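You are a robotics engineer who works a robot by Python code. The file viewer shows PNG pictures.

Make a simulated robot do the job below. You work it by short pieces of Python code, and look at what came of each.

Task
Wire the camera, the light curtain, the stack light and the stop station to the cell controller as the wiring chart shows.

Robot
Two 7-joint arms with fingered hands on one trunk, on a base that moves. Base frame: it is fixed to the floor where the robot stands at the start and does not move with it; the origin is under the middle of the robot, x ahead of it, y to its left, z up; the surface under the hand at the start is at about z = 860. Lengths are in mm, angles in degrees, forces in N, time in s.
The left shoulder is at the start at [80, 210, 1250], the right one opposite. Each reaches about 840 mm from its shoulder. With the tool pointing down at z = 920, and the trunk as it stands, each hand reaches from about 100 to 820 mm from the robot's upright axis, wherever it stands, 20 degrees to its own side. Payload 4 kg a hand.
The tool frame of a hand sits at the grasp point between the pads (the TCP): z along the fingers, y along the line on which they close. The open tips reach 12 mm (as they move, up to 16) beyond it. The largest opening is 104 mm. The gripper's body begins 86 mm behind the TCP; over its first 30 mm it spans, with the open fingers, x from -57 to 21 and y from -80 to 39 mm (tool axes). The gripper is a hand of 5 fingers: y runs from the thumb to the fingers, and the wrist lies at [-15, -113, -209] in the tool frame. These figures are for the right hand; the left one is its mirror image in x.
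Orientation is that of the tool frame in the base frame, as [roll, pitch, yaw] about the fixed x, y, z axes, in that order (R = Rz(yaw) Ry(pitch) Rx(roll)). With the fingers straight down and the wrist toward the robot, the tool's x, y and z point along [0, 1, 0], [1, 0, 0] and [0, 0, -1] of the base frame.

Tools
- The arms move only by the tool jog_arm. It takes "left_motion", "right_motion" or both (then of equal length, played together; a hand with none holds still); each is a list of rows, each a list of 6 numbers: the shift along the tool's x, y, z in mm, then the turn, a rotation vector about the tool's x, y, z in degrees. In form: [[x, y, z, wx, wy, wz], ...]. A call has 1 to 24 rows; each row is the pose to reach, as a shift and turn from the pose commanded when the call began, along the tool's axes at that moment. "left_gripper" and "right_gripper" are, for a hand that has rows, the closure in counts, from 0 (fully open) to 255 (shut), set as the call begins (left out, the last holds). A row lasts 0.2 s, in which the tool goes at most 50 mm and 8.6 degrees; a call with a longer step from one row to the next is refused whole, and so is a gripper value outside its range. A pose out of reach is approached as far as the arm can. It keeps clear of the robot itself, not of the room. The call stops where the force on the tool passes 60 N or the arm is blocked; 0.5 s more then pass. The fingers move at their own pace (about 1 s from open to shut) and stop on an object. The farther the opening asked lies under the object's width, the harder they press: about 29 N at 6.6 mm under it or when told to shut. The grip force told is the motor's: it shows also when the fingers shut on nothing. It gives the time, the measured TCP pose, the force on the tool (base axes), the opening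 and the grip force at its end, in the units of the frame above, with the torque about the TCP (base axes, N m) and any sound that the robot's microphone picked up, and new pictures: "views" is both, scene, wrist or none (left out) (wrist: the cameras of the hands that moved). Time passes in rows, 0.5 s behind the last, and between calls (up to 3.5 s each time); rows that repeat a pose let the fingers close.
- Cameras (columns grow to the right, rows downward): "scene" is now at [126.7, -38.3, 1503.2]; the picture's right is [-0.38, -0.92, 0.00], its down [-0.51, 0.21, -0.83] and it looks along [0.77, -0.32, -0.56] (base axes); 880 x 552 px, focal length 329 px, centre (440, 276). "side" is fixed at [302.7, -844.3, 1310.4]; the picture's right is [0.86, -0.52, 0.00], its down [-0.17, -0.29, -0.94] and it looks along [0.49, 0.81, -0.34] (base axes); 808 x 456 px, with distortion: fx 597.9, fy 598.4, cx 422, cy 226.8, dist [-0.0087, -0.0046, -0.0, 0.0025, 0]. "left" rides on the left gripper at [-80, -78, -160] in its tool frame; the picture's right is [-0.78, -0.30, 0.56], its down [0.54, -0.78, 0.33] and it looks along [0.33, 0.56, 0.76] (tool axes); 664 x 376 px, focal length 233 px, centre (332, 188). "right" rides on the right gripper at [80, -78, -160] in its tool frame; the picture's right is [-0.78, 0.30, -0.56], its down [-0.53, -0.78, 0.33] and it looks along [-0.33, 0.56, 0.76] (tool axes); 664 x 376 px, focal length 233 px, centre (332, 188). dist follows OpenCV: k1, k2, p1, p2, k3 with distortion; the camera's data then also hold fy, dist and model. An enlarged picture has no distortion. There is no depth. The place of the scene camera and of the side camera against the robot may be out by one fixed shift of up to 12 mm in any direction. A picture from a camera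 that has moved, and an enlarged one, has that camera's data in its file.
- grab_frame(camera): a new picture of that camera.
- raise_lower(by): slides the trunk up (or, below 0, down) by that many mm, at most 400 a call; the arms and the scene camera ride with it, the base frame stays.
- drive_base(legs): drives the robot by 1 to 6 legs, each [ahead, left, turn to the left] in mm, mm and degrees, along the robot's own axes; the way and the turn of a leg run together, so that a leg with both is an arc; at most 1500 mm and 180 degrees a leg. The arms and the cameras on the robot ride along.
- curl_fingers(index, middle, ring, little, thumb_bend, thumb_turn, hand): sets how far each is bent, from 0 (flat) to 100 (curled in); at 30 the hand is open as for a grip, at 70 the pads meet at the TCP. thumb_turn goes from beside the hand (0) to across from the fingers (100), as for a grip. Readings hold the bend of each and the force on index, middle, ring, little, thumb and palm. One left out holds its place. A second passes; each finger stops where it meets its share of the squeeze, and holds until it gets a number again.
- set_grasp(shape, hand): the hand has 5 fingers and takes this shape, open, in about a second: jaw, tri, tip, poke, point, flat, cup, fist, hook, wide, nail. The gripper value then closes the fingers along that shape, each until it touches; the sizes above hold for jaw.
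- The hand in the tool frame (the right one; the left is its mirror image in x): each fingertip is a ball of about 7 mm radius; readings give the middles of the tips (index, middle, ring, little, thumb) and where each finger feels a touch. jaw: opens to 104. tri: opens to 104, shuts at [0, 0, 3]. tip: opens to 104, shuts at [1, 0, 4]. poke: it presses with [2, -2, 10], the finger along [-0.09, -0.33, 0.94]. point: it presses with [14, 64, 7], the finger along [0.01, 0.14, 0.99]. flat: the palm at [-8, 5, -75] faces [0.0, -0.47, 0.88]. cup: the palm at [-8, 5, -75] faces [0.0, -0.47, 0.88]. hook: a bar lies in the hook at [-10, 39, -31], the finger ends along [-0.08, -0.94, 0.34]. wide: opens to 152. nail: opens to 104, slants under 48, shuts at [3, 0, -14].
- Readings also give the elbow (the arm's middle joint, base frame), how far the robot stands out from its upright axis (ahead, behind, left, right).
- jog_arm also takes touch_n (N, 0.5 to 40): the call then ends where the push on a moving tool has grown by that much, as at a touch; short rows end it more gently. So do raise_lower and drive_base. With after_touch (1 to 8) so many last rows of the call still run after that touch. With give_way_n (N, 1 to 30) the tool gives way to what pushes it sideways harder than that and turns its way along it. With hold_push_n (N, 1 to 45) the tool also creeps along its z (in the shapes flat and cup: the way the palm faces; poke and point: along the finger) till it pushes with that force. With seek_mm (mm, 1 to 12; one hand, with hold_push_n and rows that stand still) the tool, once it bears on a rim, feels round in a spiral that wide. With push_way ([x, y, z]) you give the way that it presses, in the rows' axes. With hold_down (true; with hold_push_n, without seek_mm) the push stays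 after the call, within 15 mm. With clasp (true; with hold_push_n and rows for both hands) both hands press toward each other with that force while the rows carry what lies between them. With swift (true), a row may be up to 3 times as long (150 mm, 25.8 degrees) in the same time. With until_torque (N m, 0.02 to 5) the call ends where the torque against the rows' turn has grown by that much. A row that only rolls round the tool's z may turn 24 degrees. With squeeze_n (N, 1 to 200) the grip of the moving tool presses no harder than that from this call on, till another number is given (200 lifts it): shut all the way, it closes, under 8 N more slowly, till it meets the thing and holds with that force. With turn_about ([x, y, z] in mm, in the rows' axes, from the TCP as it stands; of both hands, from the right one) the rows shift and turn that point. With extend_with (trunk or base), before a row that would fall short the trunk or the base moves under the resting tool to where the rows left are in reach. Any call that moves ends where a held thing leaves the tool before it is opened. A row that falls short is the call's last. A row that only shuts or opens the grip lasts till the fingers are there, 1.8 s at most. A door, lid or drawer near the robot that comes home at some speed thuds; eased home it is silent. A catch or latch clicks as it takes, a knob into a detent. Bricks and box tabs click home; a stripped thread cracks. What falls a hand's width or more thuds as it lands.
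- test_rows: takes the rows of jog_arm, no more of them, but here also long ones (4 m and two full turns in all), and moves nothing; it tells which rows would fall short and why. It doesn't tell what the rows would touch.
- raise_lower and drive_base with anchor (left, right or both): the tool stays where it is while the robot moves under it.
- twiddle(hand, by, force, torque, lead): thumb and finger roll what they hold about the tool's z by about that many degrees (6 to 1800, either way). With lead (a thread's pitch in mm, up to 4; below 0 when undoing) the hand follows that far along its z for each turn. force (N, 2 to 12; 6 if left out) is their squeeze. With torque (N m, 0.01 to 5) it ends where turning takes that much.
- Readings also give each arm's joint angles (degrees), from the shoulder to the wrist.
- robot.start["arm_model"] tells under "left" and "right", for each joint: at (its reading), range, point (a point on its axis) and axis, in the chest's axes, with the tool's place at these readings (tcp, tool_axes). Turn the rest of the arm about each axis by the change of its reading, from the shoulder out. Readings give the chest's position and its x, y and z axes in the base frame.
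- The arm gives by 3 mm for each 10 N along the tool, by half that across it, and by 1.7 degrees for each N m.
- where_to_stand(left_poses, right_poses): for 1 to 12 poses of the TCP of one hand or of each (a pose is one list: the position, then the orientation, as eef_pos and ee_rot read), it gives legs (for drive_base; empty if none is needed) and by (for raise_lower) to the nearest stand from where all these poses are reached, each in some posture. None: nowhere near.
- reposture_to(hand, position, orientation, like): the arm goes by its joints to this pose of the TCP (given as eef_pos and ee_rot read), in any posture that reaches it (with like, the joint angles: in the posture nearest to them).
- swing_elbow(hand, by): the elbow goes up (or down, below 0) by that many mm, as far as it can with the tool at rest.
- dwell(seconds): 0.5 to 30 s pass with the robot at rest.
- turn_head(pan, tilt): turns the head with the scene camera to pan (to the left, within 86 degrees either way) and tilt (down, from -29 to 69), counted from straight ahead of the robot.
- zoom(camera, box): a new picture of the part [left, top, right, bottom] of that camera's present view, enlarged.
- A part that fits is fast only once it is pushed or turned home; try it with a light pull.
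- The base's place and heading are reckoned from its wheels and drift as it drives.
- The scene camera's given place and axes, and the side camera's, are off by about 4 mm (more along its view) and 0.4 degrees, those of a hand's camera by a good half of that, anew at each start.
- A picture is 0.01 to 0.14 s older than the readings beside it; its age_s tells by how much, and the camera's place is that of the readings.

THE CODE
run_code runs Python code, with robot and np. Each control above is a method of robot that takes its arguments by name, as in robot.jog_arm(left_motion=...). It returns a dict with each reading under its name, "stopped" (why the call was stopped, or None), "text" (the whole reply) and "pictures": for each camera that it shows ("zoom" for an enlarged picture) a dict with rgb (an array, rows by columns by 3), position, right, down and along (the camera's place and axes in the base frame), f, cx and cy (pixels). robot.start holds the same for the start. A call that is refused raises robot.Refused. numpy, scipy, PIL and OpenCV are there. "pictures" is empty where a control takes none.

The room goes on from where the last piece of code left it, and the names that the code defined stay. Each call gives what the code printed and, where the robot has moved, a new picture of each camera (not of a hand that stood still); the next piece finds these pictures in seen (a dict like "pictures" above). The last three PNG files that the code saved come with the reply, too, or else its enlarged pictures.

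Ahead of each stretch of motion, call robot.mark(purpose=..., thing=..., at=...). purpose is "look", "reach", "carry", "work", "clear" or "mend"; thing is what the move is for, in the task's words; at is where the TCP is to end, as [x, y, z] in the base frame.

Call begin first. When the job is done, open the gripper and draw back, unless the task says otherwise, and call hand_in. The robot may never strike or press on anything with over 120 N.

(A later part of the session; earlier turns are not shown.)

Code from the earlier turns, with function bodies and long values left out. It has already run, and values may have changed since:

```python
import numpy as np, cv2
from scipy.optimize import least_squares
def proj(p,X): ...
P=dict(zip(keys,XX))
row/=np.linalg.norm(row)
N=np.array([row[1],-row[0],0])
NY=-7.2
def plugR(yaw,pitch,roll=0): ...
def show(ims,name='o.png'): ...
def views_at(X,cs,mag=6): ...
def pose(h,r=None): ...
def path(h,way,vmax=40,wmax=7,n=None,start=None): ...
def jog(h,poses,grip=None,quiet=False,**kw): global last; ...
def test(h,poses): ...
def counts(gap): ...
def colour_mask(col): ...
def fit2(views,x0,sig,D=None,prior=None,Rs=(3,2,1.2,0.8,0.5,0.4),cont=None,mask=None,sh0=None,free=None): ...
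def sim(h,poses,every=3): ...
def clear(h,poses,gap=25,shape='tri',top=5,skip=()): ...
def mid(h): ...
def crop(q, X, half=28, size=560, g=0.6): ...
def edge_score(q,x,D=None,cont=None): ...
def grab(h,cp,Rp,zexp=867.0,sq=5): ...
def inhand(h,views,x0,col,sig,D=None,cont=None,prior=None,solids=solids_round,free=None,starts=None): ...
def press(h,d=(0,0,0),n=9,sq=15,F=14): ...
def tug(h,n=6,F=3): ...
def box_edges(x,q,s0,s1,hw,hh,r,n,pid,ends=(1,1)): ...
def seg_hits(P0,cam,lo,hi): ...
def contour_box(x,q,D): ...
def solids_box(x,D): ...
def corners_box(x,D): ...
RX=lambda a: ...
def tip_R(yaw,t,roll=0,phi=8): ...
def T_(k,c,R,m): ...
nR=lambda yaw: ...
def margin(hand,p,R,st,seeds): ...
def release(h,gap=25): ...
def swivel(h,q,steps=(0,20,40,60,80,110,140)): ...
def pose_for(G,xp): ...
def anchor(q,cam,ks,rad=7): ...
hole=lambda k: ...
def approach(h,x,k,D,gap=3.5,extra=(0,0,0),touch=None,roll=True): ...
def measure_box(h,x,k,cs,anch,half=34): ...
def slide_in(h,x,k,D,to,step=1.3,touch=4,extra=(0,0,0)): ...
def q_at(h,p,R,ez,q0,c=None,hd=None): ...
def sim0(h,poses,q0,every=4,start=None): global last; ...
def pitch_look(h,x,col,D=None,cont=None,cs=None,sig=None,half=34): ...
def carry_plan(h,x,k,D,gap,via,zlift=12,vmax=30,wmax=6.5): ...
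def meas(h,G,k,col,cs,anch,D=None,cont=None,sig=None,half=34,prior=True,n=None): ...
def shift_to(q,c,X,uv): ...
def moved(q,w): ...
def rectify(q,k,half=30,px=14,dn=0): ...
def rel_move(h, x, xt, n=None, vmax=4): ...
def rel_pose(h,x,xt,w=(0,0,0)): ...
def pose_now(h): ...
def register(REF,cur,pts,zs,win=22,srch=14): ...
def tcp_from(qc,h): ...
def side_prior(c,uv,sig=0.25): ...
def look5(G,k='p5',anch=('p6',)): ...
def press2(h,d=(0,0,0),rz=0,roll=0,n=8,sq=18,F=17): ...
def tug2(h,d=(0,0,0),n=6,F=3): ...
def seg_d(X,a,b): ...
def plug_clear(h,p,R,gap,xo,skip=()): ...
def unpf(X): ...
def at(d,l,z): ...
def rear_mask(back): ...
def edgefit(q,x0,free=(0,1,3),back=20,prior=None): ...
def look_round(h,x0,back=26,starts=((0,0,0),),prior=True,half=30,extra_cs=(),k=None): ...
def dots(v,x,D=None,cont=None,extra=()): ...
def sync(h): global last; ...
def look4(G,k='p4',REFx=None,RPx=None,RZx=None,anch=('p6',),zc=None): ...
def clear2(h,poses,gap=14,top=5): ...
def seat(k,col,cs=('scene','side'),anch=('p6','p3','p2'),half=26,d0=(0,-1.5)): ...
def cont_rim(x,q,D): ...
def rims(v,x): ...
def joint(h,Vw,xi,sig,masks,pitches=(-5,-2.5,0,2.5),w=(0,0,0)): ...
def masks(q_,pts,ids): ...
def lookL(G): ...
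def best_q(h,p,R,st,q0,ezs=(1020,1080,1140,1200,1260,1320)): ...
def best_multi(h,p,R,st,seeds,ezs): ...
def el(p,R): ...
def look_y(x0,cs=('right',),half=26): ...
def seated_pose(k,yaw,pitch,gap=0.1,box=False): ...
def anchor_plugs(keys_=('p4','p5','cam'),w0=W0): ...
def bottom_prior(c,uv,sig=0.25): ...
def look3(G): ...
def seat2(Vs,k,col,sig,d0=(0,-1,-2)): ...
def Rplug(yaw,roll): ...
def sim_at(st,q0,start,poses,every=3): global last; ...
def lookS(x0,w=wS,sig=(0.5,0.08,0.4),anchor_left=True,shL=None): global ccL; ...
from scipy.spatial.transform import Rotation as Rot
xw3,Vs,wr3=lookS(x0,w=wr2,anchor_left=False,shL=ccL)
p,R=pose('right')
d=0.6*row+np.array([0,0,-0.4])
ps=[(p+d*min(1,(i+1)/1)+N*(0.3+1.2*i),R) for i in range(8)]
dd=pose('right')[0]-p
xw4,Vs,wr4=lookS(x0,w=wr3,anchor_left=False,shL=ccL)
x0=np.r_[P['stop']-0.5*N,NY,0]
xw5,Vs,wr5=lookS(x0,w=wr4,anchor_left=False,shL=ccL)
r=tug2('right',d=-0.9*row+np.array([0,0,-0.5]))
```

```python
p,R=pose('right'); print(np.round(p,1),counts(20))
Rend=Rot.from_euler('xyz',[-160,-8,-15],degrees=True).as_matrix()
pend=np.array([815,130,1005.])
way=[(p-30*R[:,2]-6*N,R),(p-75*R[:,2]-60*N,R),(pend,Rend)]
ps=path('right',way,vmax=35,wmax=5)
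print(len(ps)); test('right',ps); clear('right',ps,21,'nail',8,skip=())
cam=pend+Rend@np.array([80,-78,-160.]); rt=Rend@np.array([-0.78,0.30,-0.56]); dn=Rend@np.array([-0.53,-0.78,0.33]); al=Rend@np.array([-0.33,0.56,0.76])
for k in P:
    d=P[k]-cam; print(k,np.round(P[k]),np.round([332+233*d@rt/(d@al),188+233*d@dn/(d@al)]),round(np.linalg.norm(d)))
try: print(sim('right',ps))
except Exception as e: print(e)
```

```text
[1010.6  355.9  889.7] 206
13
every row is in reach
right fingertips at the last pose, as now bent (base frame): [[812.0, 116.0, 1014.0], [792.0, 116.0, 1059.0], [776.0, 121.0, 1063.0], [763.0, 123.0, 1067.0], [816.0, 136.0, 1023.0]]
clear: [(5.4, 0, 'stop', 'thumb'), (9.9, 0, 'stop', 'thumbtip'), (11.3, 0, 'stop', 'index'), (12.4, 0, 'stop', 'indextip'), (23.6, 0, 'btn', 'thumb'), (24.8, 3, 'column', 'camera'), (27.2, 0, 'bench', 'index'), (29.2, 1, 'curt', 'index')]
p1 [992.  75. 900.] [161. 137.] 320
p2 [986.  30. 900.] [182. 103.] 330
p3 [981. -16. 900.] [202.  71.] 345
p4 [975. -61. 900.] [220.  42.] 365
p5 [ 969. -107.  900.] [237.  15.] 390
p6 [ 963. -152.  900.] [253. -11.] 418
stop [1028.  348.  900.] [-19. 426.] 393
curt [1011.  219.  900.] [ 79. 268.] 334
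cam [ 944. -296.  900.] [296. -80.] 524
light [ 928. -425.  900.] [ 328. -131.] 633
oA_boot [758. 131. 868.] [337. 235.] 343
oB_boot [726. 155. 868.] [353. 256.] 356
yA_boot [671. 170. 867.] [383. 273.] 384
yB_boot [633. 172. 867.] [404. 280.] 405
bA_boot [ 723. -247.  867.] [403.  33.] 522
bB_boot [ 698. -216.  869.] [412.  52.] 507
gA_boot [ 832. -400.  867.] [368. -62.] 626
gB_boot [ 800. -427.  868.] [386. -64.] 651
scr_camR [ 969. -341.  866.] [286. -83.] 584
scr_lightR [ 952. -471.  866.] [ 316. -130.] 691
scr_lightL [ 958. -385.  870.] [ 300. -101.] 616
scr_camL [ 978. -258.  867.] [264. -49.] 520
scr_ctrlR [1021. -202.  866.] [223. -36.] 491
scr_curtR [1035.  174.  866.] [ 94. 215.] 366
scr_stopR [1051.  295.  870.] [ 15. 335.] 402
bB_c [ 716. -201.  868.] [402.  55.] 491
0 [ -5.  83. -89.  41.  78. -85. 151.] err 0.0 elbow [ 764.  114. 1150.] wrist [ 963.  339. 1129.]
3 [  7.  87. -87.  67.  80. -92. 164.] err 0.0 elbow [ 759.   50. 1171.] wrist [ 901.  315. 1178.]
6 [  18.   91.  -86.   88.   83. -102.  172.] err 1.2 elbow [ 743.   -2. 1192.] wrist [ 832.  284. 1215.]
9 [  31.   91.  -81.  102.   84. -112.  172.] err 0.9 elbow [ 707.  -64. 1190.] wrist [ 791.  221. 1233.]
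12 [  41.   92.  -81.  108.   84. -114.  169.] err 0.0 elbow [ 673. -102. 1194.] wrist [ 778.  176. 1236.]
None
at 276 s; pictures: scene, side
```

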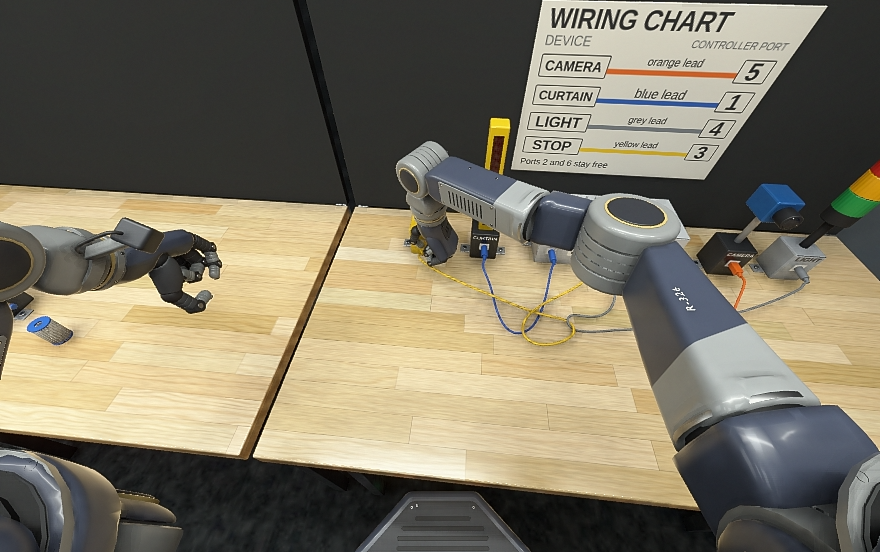

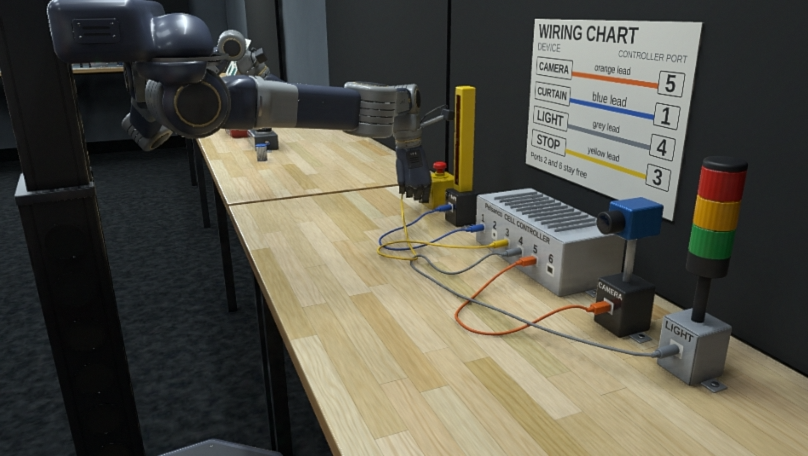

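```python
Rend=Rot.from_euler('xyz',[-163,-8,3],degrees=True).as_matrix()
pend=np.array([815,130,1010.])
way=[(p-28*R[:,2]-8*N,R),(p-62*R[:,2]-70*N,R),(pend,Rend)]
ps=path('right',way,vmax=35,wmax=5)
pre=[(p+0.7*N,R)]*2
test('right',pre+ps); clear('right',ps,21,'nail',8,skip=()); sim('right',ps)
robot.mark(purpose='clear',thing='yellow lead plug at the stop station',at=[float(v) for v in pend])
r=jog('right',pre+[(p+0.7*N-3*R[:,2],R)]+ps,grip=counts(21))
sync('right')
```

```text
every row is in reach
right fingertips at the last pose, as now bent (base frame): [[816.0, 117.0, 1020.0], [796.0, 113.0, 1065.0], [780.0, 113.0, 1069.0], [767.0, 112.0, 1072.0], [813.0, 137.0, 1028.0]]
clear: [(5.8, 0, 'stop', 'thumb'), (10.4, 0, 'stop', 'thumbtip'), (11.7, 0, 'stop', 'index'), (12.9, 0, 'stop', 'indextip'), (24.0, 0, 'btn', 'thumb'), (27.3, 0, 'bench', 'index'), (29.2, 2, 'column', 'camera'), (29.9, 0, 'bench', 'indextip')]
0 [ -5.  83. -89.  41.  78. -85. 151.] err 0.0 elbow [ 764.  113. 1150.] wrist [ 962.  339. 1129.]
3 [  7.  86. -88.  69.  79. -91. 166.] err 0.0 elbow [ 759.   51. 1166.] wrist [ 891.  321. 1170.]
6 [  17.   92.  -87.   91.   82. -101.  169.] err 0.0 elbow [ 744.    1. 1195.] wrist [ 817.  292. 1207.]
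9 [  32.   96.  -85.  105.   85. -106.  162.] err 0.0 elbow [ 702.  -68. 1218.] wrist [ 777.  223. 1230.]
12 [  43.   99.  -84.  110.   84. -107.  152.] err 0.0 elbow [ 663. -108. 1229.] wrist [ 765.  175. 1239.]
right t 281.9 stop None pos [811.8, 129.9, 1009.9] rot [-162.7, -7.8, 3.0] F [0.0, 0.4, 0.2] T [-0.04, -0.01, -0.01] gap 20.8 grip 0.0
   q [43.7, 102.0, -85.9, 111.2, 86.6, -103.4, 152.6] elbow [657.7, -112.4, 1247.8] tips [2.0, 17.9, -13.0] [3.7, -18.6, -15.1] ff [0.0, 0.0, 0.0, 0.0, 0.1, 0.1] chest [393.5, 326.1, 1185.3]
   > right joints allow a turn about the tool's z of: [30.0, 0.0]
at 282 s; pictures: scene, right, side
```

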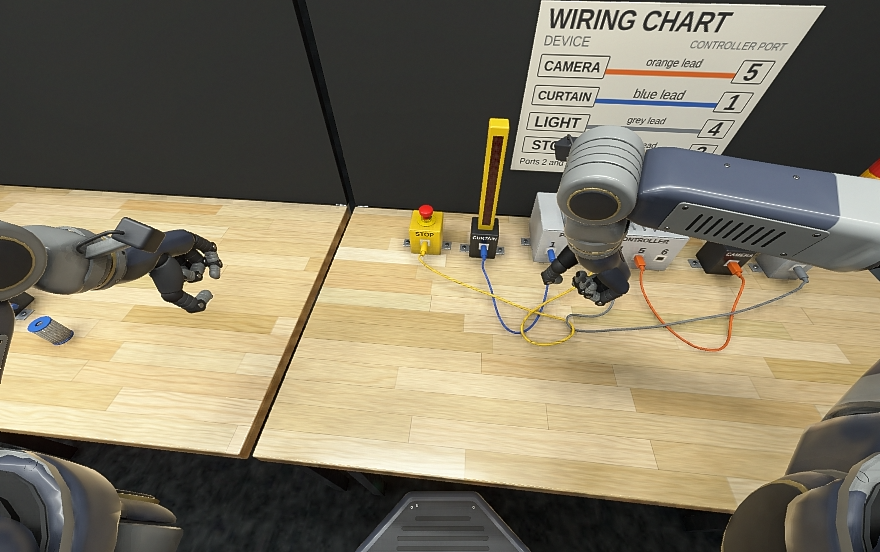

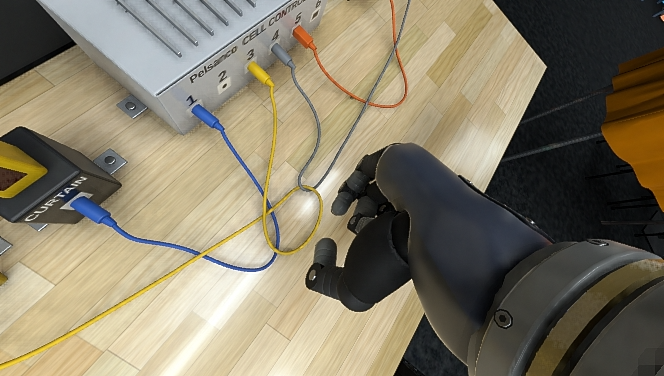

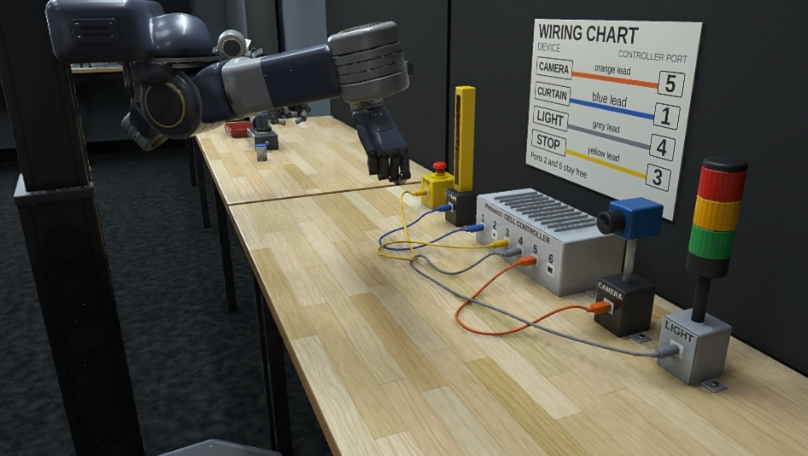

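```python
ims=[]
for k,col in [('p1','blue'),('p3','yellow'),('p4','grey'),('p5','orange')]:
    try:
        im,x=seat(k,col,cs=('right','side'),anch=('p2','p6'))
        ims+=im
    except Exception as e: print(k,'err',e)
import cv2
from PIL import Image
G=np.vstack([np.hstack(ims[0::2]),np.hstack(ims[1::2])]); Image.fromarray(G).save('o.png')
```

```text
anchor right ['p2', 'p6'] [-0.57  0.82  0.16  0.02  0.07 -0.03] [-0.   0.   0.1 -0.1]
anchor side ['p2', 'p6'] [ 0.06  0.25  0.04 -0.02 -0.01 -0.02] [ 0.   0.  -0.1 -0.1]
p1 blue gap 0.19 yaw 3.1 pitch 0.4 score 10.1 sd [0.11 0.1  0.13]
anchor right ['p2', 'p6'] [-0.57  0.82  0.17  0.02  0.07 -0.03] [-0.   0.   0.1 -0.1]
anchor side ['p2', 'p6'] [ 0.06  0.25  0.04 -0.02 -0.01 -0.02] [ 0.   0.  -0.1 -0.1]
p3 yellow gap 0.18 yaw 1.0 pitch 1.7 score 9.4 sd [0.11 0.11 0.12]
anchor right ['p2', 'p6'] [-0.56  0.81  0.16  0.02  0.07 -0.03] [-0.   0.   0.1 -0.1]
anchor side ['p2', 'p6'] [ 0.06  0.25  0.04 -0.02 -0.01 -0.02] [ 0.   0.  -0.1 -0.1]
p4 grey gap 0.18 yaw -1.2 pitch 2.6 score 5.7 sd [0.12 0.13 0.13]
anchor right ['p2', 'p6'] [-0.57  0.82  0.16  0.02  0.07 -0.03] [-0.   0.   0.1 -0.1]
anchor side ['p2', 'p6'] [ 0.06  0.26  0.04 -0.02 -0.01 -0.02] [ 0.   0.  -0.1 -0.1]
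p5 orange gap -0.13 yaw 0.0 pitch 0.2 score 8.1 sd [0.14 0.14 0.12]
at 282 s; pictures: none, as the robot has not moved
```

```python
show([np.vstack([a,b]) for a,b in zip(ims[0::2],ims[1::2])])
```

```text
at 282 s; pictures: none, as the robot has not moved
```

```python
import os
show([np.vstack([a,b]) for a,b in zip(ims[0::2],ims[1::2])],'ports_final.png'); print(os.getcwd(), G.shape, G.dtype)
ims2=[]
for k,col,cs in [('stop','yellow',('scene','side')),('curt','blue',('scene','side')),('cam','orange',('scene','side')),('light','grey',('scene','side'))]:
    try:
        im,x=seat(k,col,cs=cs,anch=('p6','p2'))
        ims2+=im
    except Exception as e: print(k,'err',e)
Image.fromarray(np.vstack([np.hstack(ims2[0::2]),np.hstack(ims2[1::2])])).resize((1664,832)).save('devices_final.png')
Image.fromarray(G).resize((1664,832)).save('ports_final.png')
```

```text
/workdir/runs/start0 (1040, 2080, 3) uint8
anchor scene ['p6'] [-0.07  0.02 -0.08  0.02  0.03 -0.01] [-0.  0.]
anchor side ['p6', 'p2'] [ 0.06  0.28  0.04 -0.02 -0.01 -0.02] [-0.  -0.   0.1  0.1]
stop yellow gap 0.48 yaw -0.3 pitch 2.6 score 8.6 sd [0.15 0.13 0.13]
anchor scene ['p6'] [-0.07  0.02 -0.08  0.02  0.03 -0.01] [-0.  0.]
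anchor side ['p6', 'p2'] [ 0.06  0.28  0.04 -0.02 -0.01 -0.02] [-0.  -0.   0.1  0.1]
curt blue gap 0.59 yaw 2.2 pitch 2.3 score 10.3 sd [0.14 0.12 0.13]
anchor scene ['p6'] [-0.07  0.02 -0.08  0.02  0.03 -0.01] [-0.  0.]
anchor side ['p6', 'p2'] [ 0.05  0.28  0.04 -0.02 -0.01 -0.02] [-0.  -0.   0.1  0.1]
cam orange gap 0.13 yaw -0.3 pitch -1.3 score 8.7 sd [0.13 0.12 0.11]
anchor scene ['p6'] [-0.07  0.02 -0.08  0.02  0.03 -0.01] [-0.  0.]
anchor side ['p6', 'p2'] [ 0.06  0.28  0.04 -0.02 -0.01 -0.02] [-0.  -0.   0.1  0.1]
light grey gap 0.18 yaw -1.9 pitch 1.7 score 5.8 sd [0.12 0.13 0.13]
at 282 s; pictures: devices_final.png, ports_final.png
```

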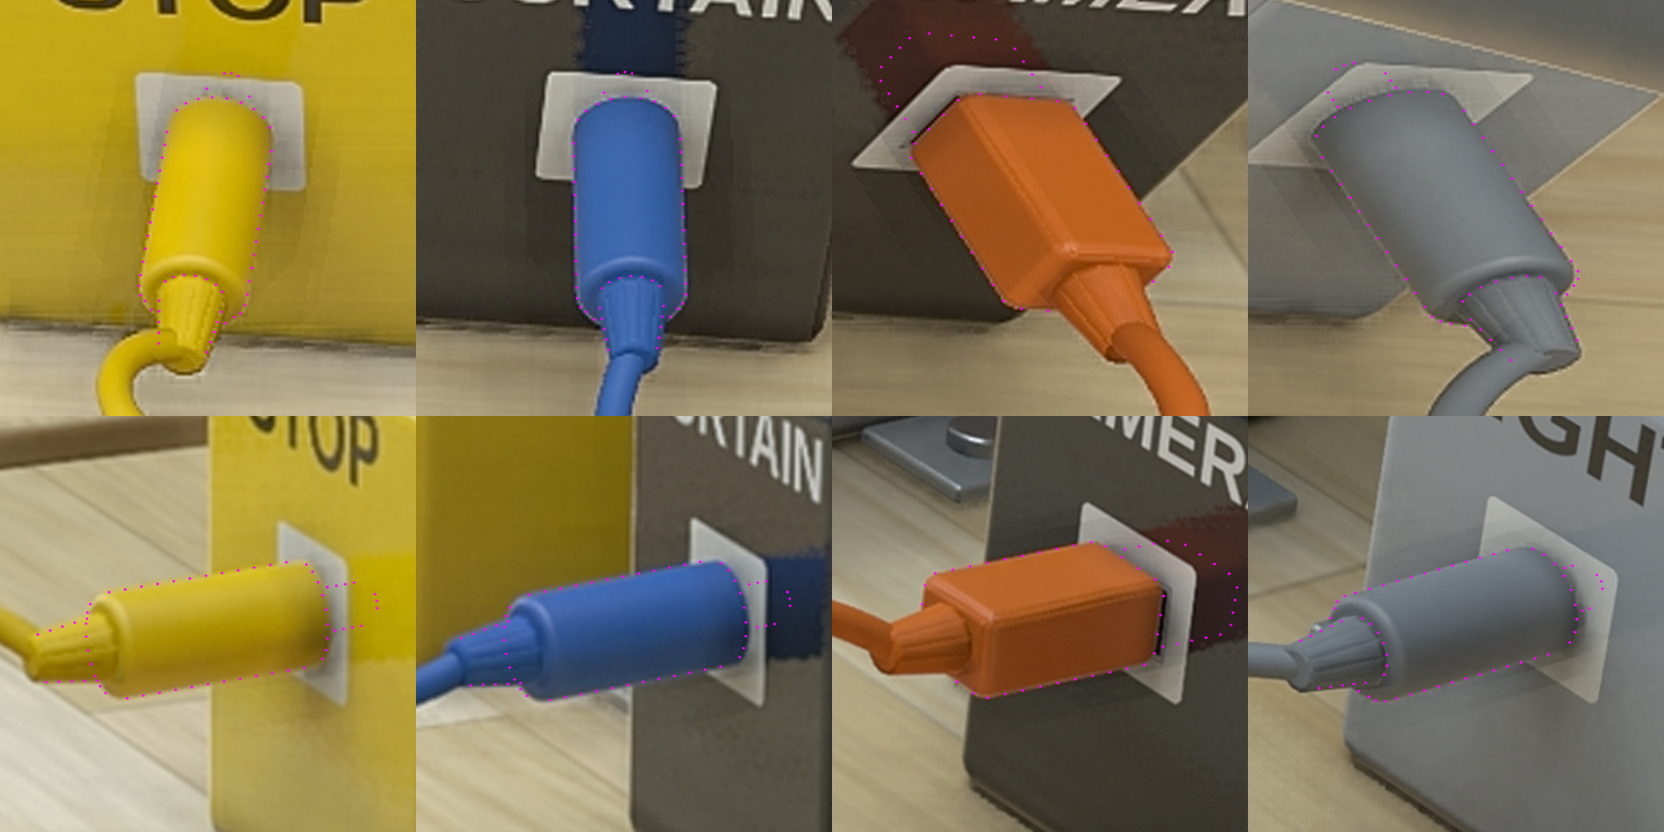

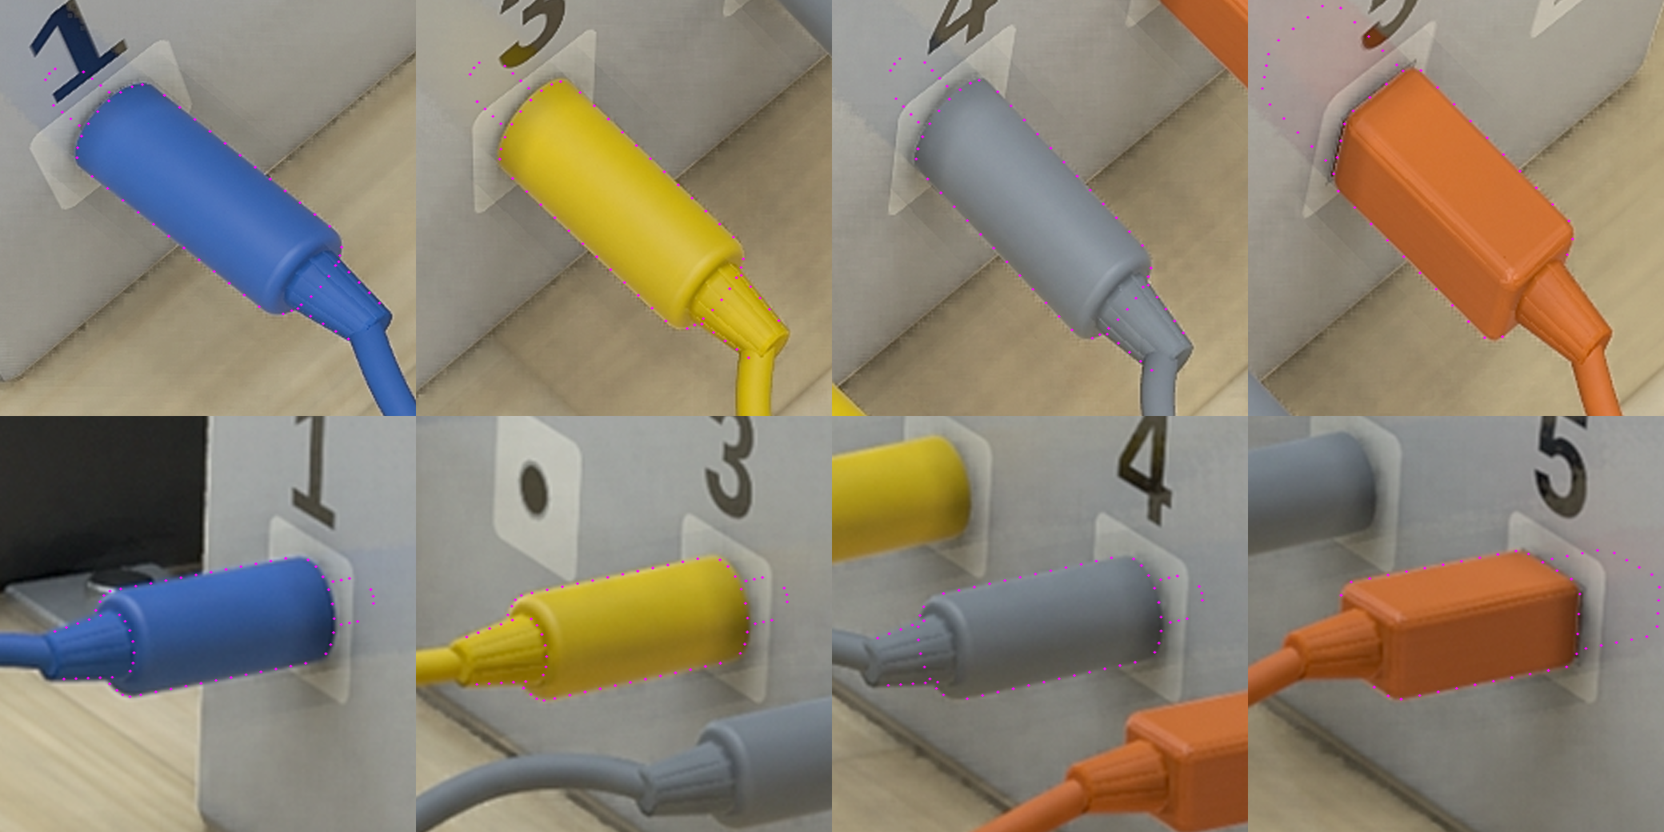

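```python
from scipy.ndimage import map_coordinates, gaussian_filter
def plate_pts(k,hw,hh):
    t=np.linspace(-0.8,0.8,13); Z=np.array([0,0,1.]); pts=[];nr=[]
    for s in(-1,1):
        for a in t:
            pts.append(P[k]+s*hw*row+a*hh*Z); nr.append((s*row,Z))
            pts.append(P[k]+s*hh*Z+a*hw*row); nr.append((s*Z,row))
    return np.array(pts),nr
def plate_fit(q,k,hw=11,hh=11,free=False,plug=True):
    g=gaussian_filter(q['rgb'].astype(float),(0.8,0.8,0)); sh=np.zeros(2); sz=np.array([hw,hh],float)
    for rng in(1.6,0.8):
        pts,nr=plate_pts(k,*sz); q2=dict(q); q2['position']=q['position']+sh[0]*q['right']+sh[1]*q['down']
        z=(P[k]-q['position'])@q['along']; s_=q['f']/z; ob=[]
        for i,(X,(n3,t3)) in enumerate(zip(pts,nr)):
            if plug:
                v=q['position']-X; v/=np.linalg.norm(v); L=X+np.outer(np.linspace(0,60,120),v)-P[k]; dep=-(L@N); rad=np.linalg.norm(L+np.outer(dep,N),axis=1)
                if ((rad<9.0)&(dep<42)).any(): continue
            u=proj(q2,X); t2=proj(q2,X+t3)-u; t2/=np.linalg.norm(t2); n2=np.array([t2[1],-t2[0]]); n2*=np.sign(n2@(proj(q2,X+n3)-u))
            ss=np.linspace(-rng*s_,rng*s_,61); prof=np.mean([[map_coordinates(g[...,c],[(u[1]-0.5+o*t2[1])+ss*n2[1],(u[0]-0.5+o*t2[0])+ss*n2[0]],order=1) for c in range(3)] for o in(-1.5,0,1.5)],0)
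            gr=-np.gradient(prof.sum(0)+prof[2]); j=np.argmax(gr)
            if 2<j<58:
                w=np.clip(gr-0.5*gr[j],0,None)*(abs(np.arange(61)-j)<14); ob.append((i,u+n2*(w@ss/w.sum()),n2))
        def res(y):
            q3=dict(q); q3['position']=q['position']+y[0]*q['right']+y[1]*q['down']; p3,_=plate_pts(k,*(y[2:] if free else sz))
            return np.array([(proj(q3,p3[i])-t)@n/s_ for i,t,n in ob])
        s=least_squares(res,np.r_[sh,sz] if free else sh,loss='cauchy',f_scale=0.1); sh=s.x[:2]
        if free: sz=s.x[2:]
    q3={a:b for a,b in q.items() if a!='_f'}; q3['position']=q['position']+sh[0]*q['right']+sh[1]*q['down']
    return q3,sh,sz,len(ob),np.median(abs(s.fun))
for c in('side','right'):
    q=anchor(views_at(P['p2'],[c])[0],c,['p2','p6']); print(c,plate_fit(q,'p2',free=True,plug=False)[1:])
for c in('side','scene'):
    q=anchor(views_at(P['p6'],[c])[0],c,['p6']); print(c,plate_fit(q,'p6',free=True,plug=False)[1:])
```

```text
anchor side ['p2', 'p6'] [ 0.06  0.25  0.04 -0.02 -0.01 -0.02] [ 0.   0.  -0.1 -0.1]
side (array([-0.44327109,  1.22994428]), array([10.52561129, 10.93218629]), 49, np.float64(0.028487174500911875))
anchor right ['p2', 'p6'] [-0.57  0.82  0.16  0.02  0.07 -0.03] [-0.   0.   0.1 -0.1]
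right (array([0.23272438, 0.27249782]), array([10.56417267,  9.64503239]), 52, np.float64(0.01057361481130746))
anchor side ['p6'] [ 0.03 -0.03  0.   -0.   -0.01 -0.02] [0. 0.]
side (array([-0.35206203, -0.00859628]), array([10.59923876,  9.57835587]), 52, np.float64(0.008159373448315856))
anchor scene ['p6'] [-0.07  0.02 -0.08  0.02  0.03 -0.01] [-0.  0.]
scene (array([0.06804833, 0.21368224]), array([10.59939422,  9.58610633]), 52, np.float64(0.025620533543900727))
at 282 s; pictures: 1376_zoom.png, 1378_zoom.png, 1380_zoom.png
```

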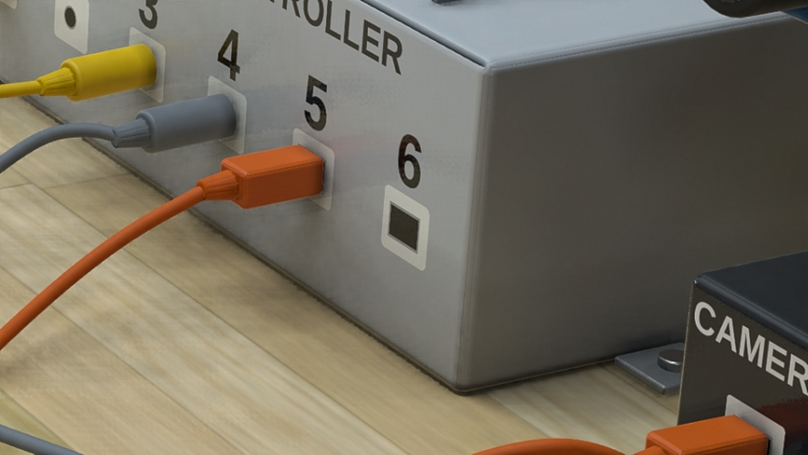

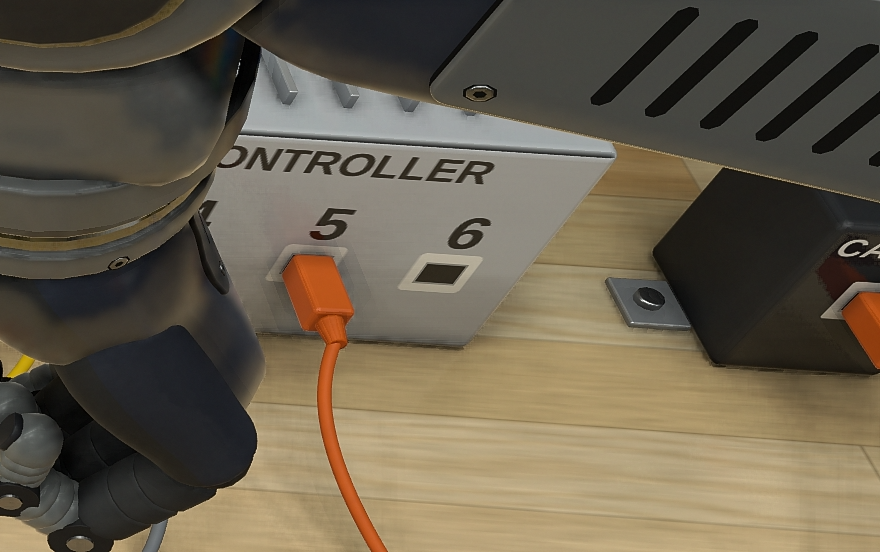

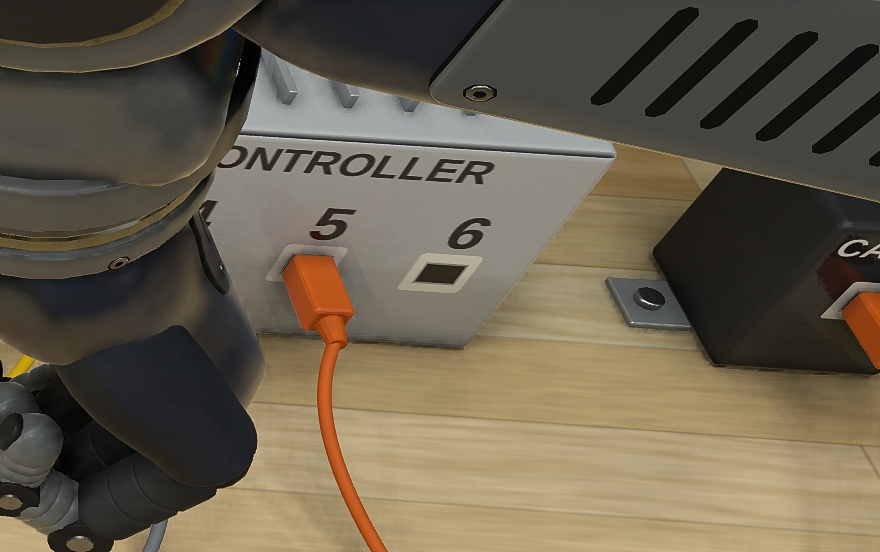

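```python
_pp=plate_pts
def plate_pts(k,hw,hh):
    a,b=_pp(k,hw,hh); return a+0.4*N,b
def seat3(k,col,cs):
    V=views_at(P[k]-12*N,list(cs)); Va=[]
    for v,c in zip(V,cs):
        if c=='right': v=moved(v,np.array([-0.57,0.82,0.16]))
        q,sh,sz,n,e=plate_fit(v,k,10.6,9.6); Va.append(q); print('  ',c,np.round(sh,2),n,round(e,3))
    best=None
    for d in(0,-1.2):
        xi=np.r_[P[k]+d*N,NY,0]
        pr=lambda x:[((x[:3]+4*plugR(*x[3:])[:,0]-P[k])@row)/0.3,((x[:3]+4*plugR(*x[3:])[:,0]-P[k])[2])/0.3]
        mk=lambda q_,pts,ids:((pts-P[k])@N<0.3)*colour_mask(col)(q_,pts,ids)
        x,Vs,sh,sd=fit2(Va,xi,[0.05]*len(cs),mask=mk,prior=pr,Rs=(1.2,0.8,0.5,0.35)); s=sum(edge_score(v,x,None,None) for v in Vs)
        if best is None or s>best[0]: best=(s,x,Vs,sd)
    s,x,Vs,sd=best; d=x[:3]-P[k]; print(k,'gap %.2f left %.2f up %.2f'%(-d@N,d@row,d[2]),'yaw %.1f pitch %.1f'%(x[3]-NY,x[4]),round(s,1))
    return [dots(crop(v,P[k]-12*N,half=24,size=480,g=0.8),x,extra=list(plate_pts(k,10.6,9.6)[0][::5])) for v in Vs]
A=seat3('stop','yellow',('scene','side','left')); B=seat3('curt','blue',('scene','side','right'))
seat3('p1','blue',('side','right')); seat3('p3','yellow',('side','right')); seat3('p4','grey',('side','right')); seat3('light','grey',('scene','side'))
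Image.fromarray(np.vstack([np.hstack(A),np.hstack(B)])).save('seat_local.png')
```

```text
scene [ 0.12 -0.26] 40 0.021
   side [ 0.47 -0.11] 35 0.031
   left [-1.01  0.02] 35 0.019
stop gap 0.18 left 0.20 up 0.10 yaw 0.3 pitch 2.5 13.1
   scene [-0.05 -0.08] 40 0.017
   side [ 0.44 -0.11] 35 0.018
   right [0.25 0.2 ] 38 0.015
curt gap 0.21 left -0.16 up 0.16 yaw 2.3 pitch 2.2 15.7
   side [ 0.42 -0.04] 34 0.029
   right [0.22 0.38] 37 0.009
p1 gap 0.04 left -0.11 up 0.16 yaw 3.1 pitch 0.3 10.3
   side [ 0.34 -0.05] 34 0.027
   right [0.19 0.48] 36 0.016
p3 gap -0.09 left 0.14 up -0.05 yaw 0.8 pitch 1.7 9.4
   side [ 0.39 -0.03] 35 0.02
   right [0.31 0.44] 35 0.023
p4 gap 0.03 left 0.18 up -0.04 yaw -1.2 pitch 2.6 5.7
   scene [0.05 1.08] 35 0.025
   side [ 0.33 -0.06] 35 0.013
light gap 0.09 left 0.36 up -0.06 yaw -1.8 pitch 1.7 5.8
at 282 s; pictures: seat_local.png
```

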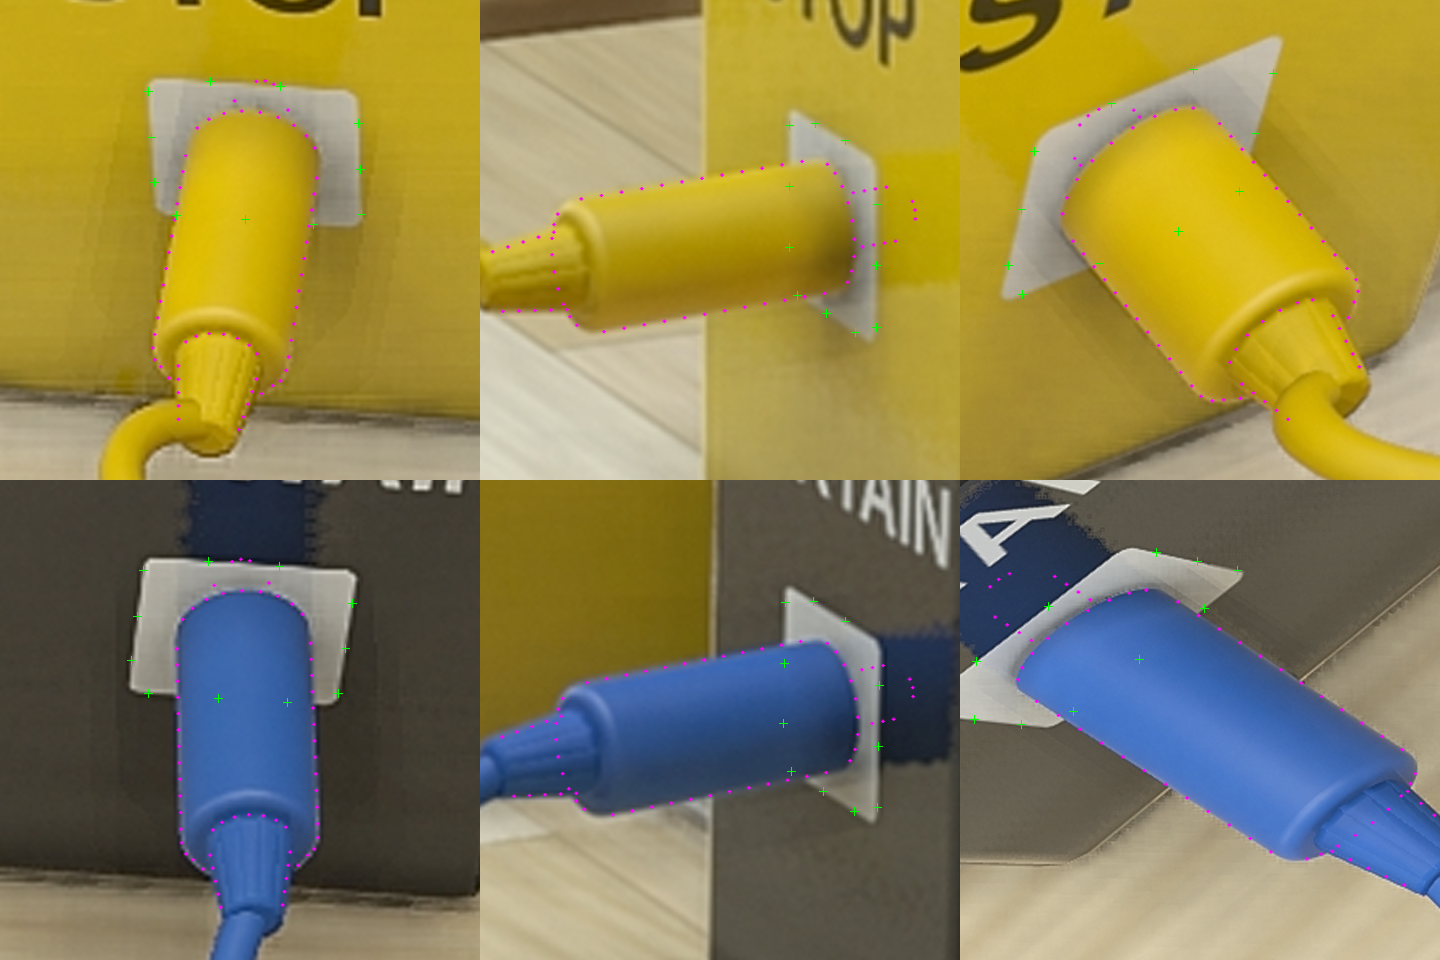

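```python
a=robot.start['pictures']['side']['rgb']; b=robot.grab_frame(camera='side')['pictures']['side']['rgb']
def up(i): return cv2.resize(np.asarray(i).astype(np.uint8)[70:420,190:760],None,fx=1.6,fy=1.6,interpolation=cv2.INTER_CUBIC)
Image.fromarray(np.hstack([up(a),up(b)])).save('start_vs_end.png')
def up2(i): return cv2.resize(np.asarray(i).astype(np.uint8)[150:220,405:480],None,fx=8,fy=8,interpolation=cv2.INTER_CUBIC)
Image.fromarray(np.hstack([up2(a),up2(b)])).save('button.png')
```

```text
at 282 s; pictures: start_vs_end.png, button.png
```

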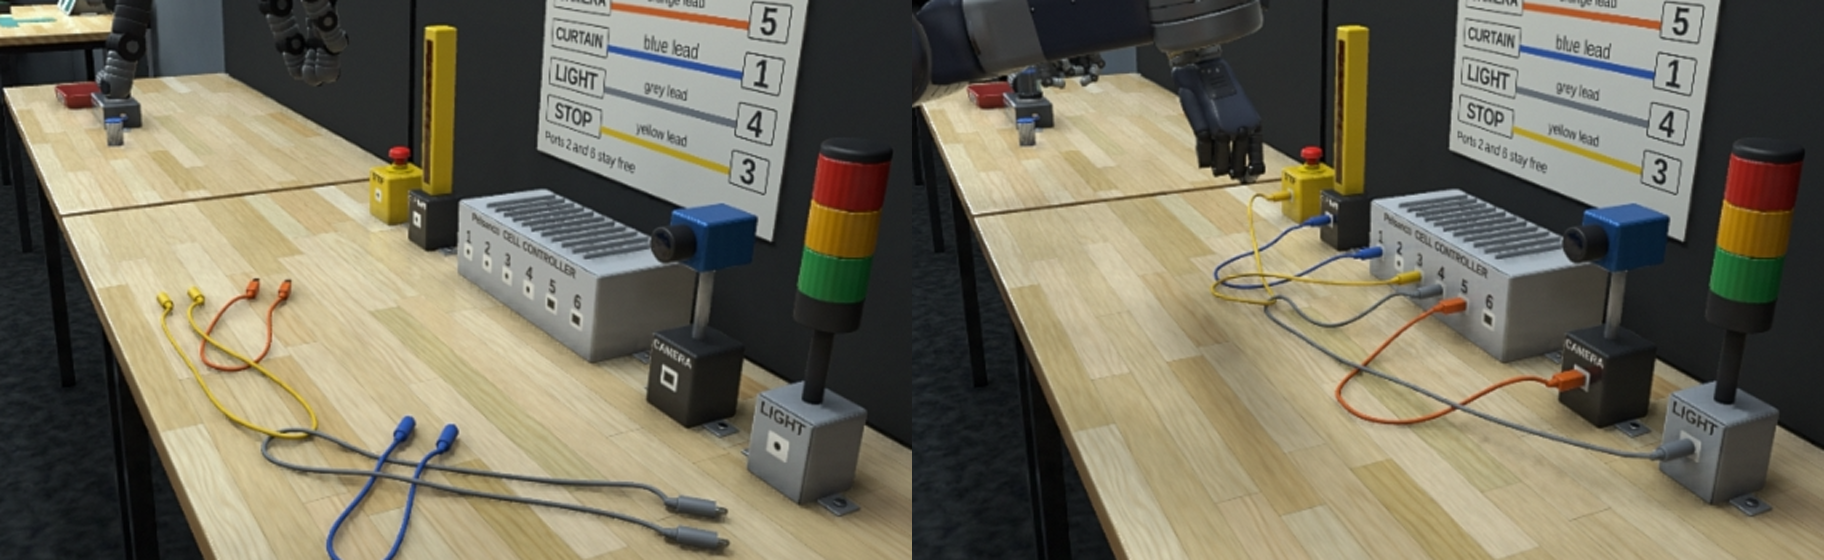

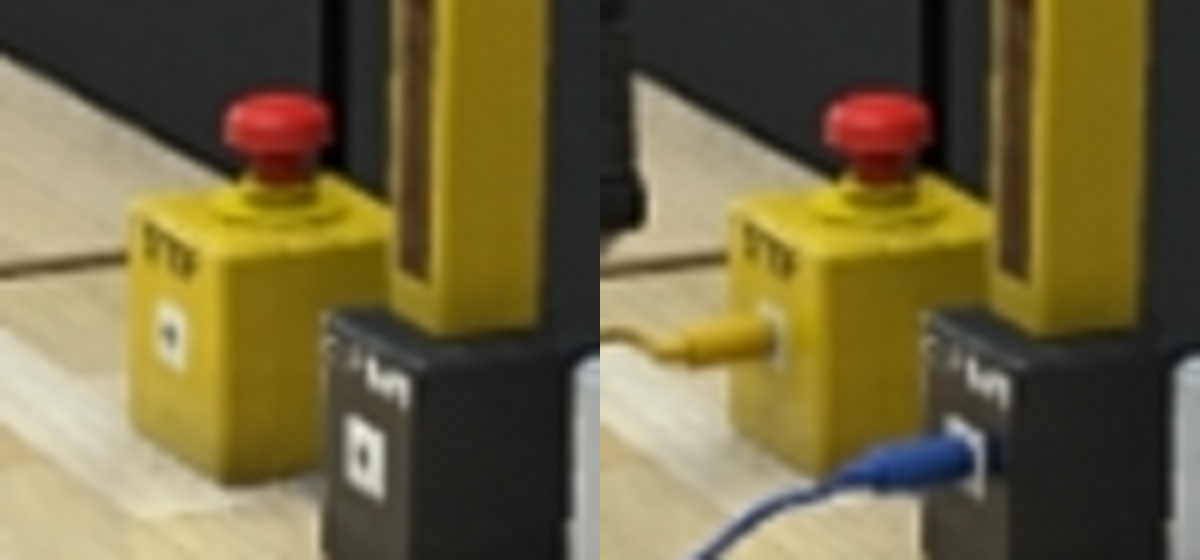

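Request:
hand_in()

```text
Handed in.
```

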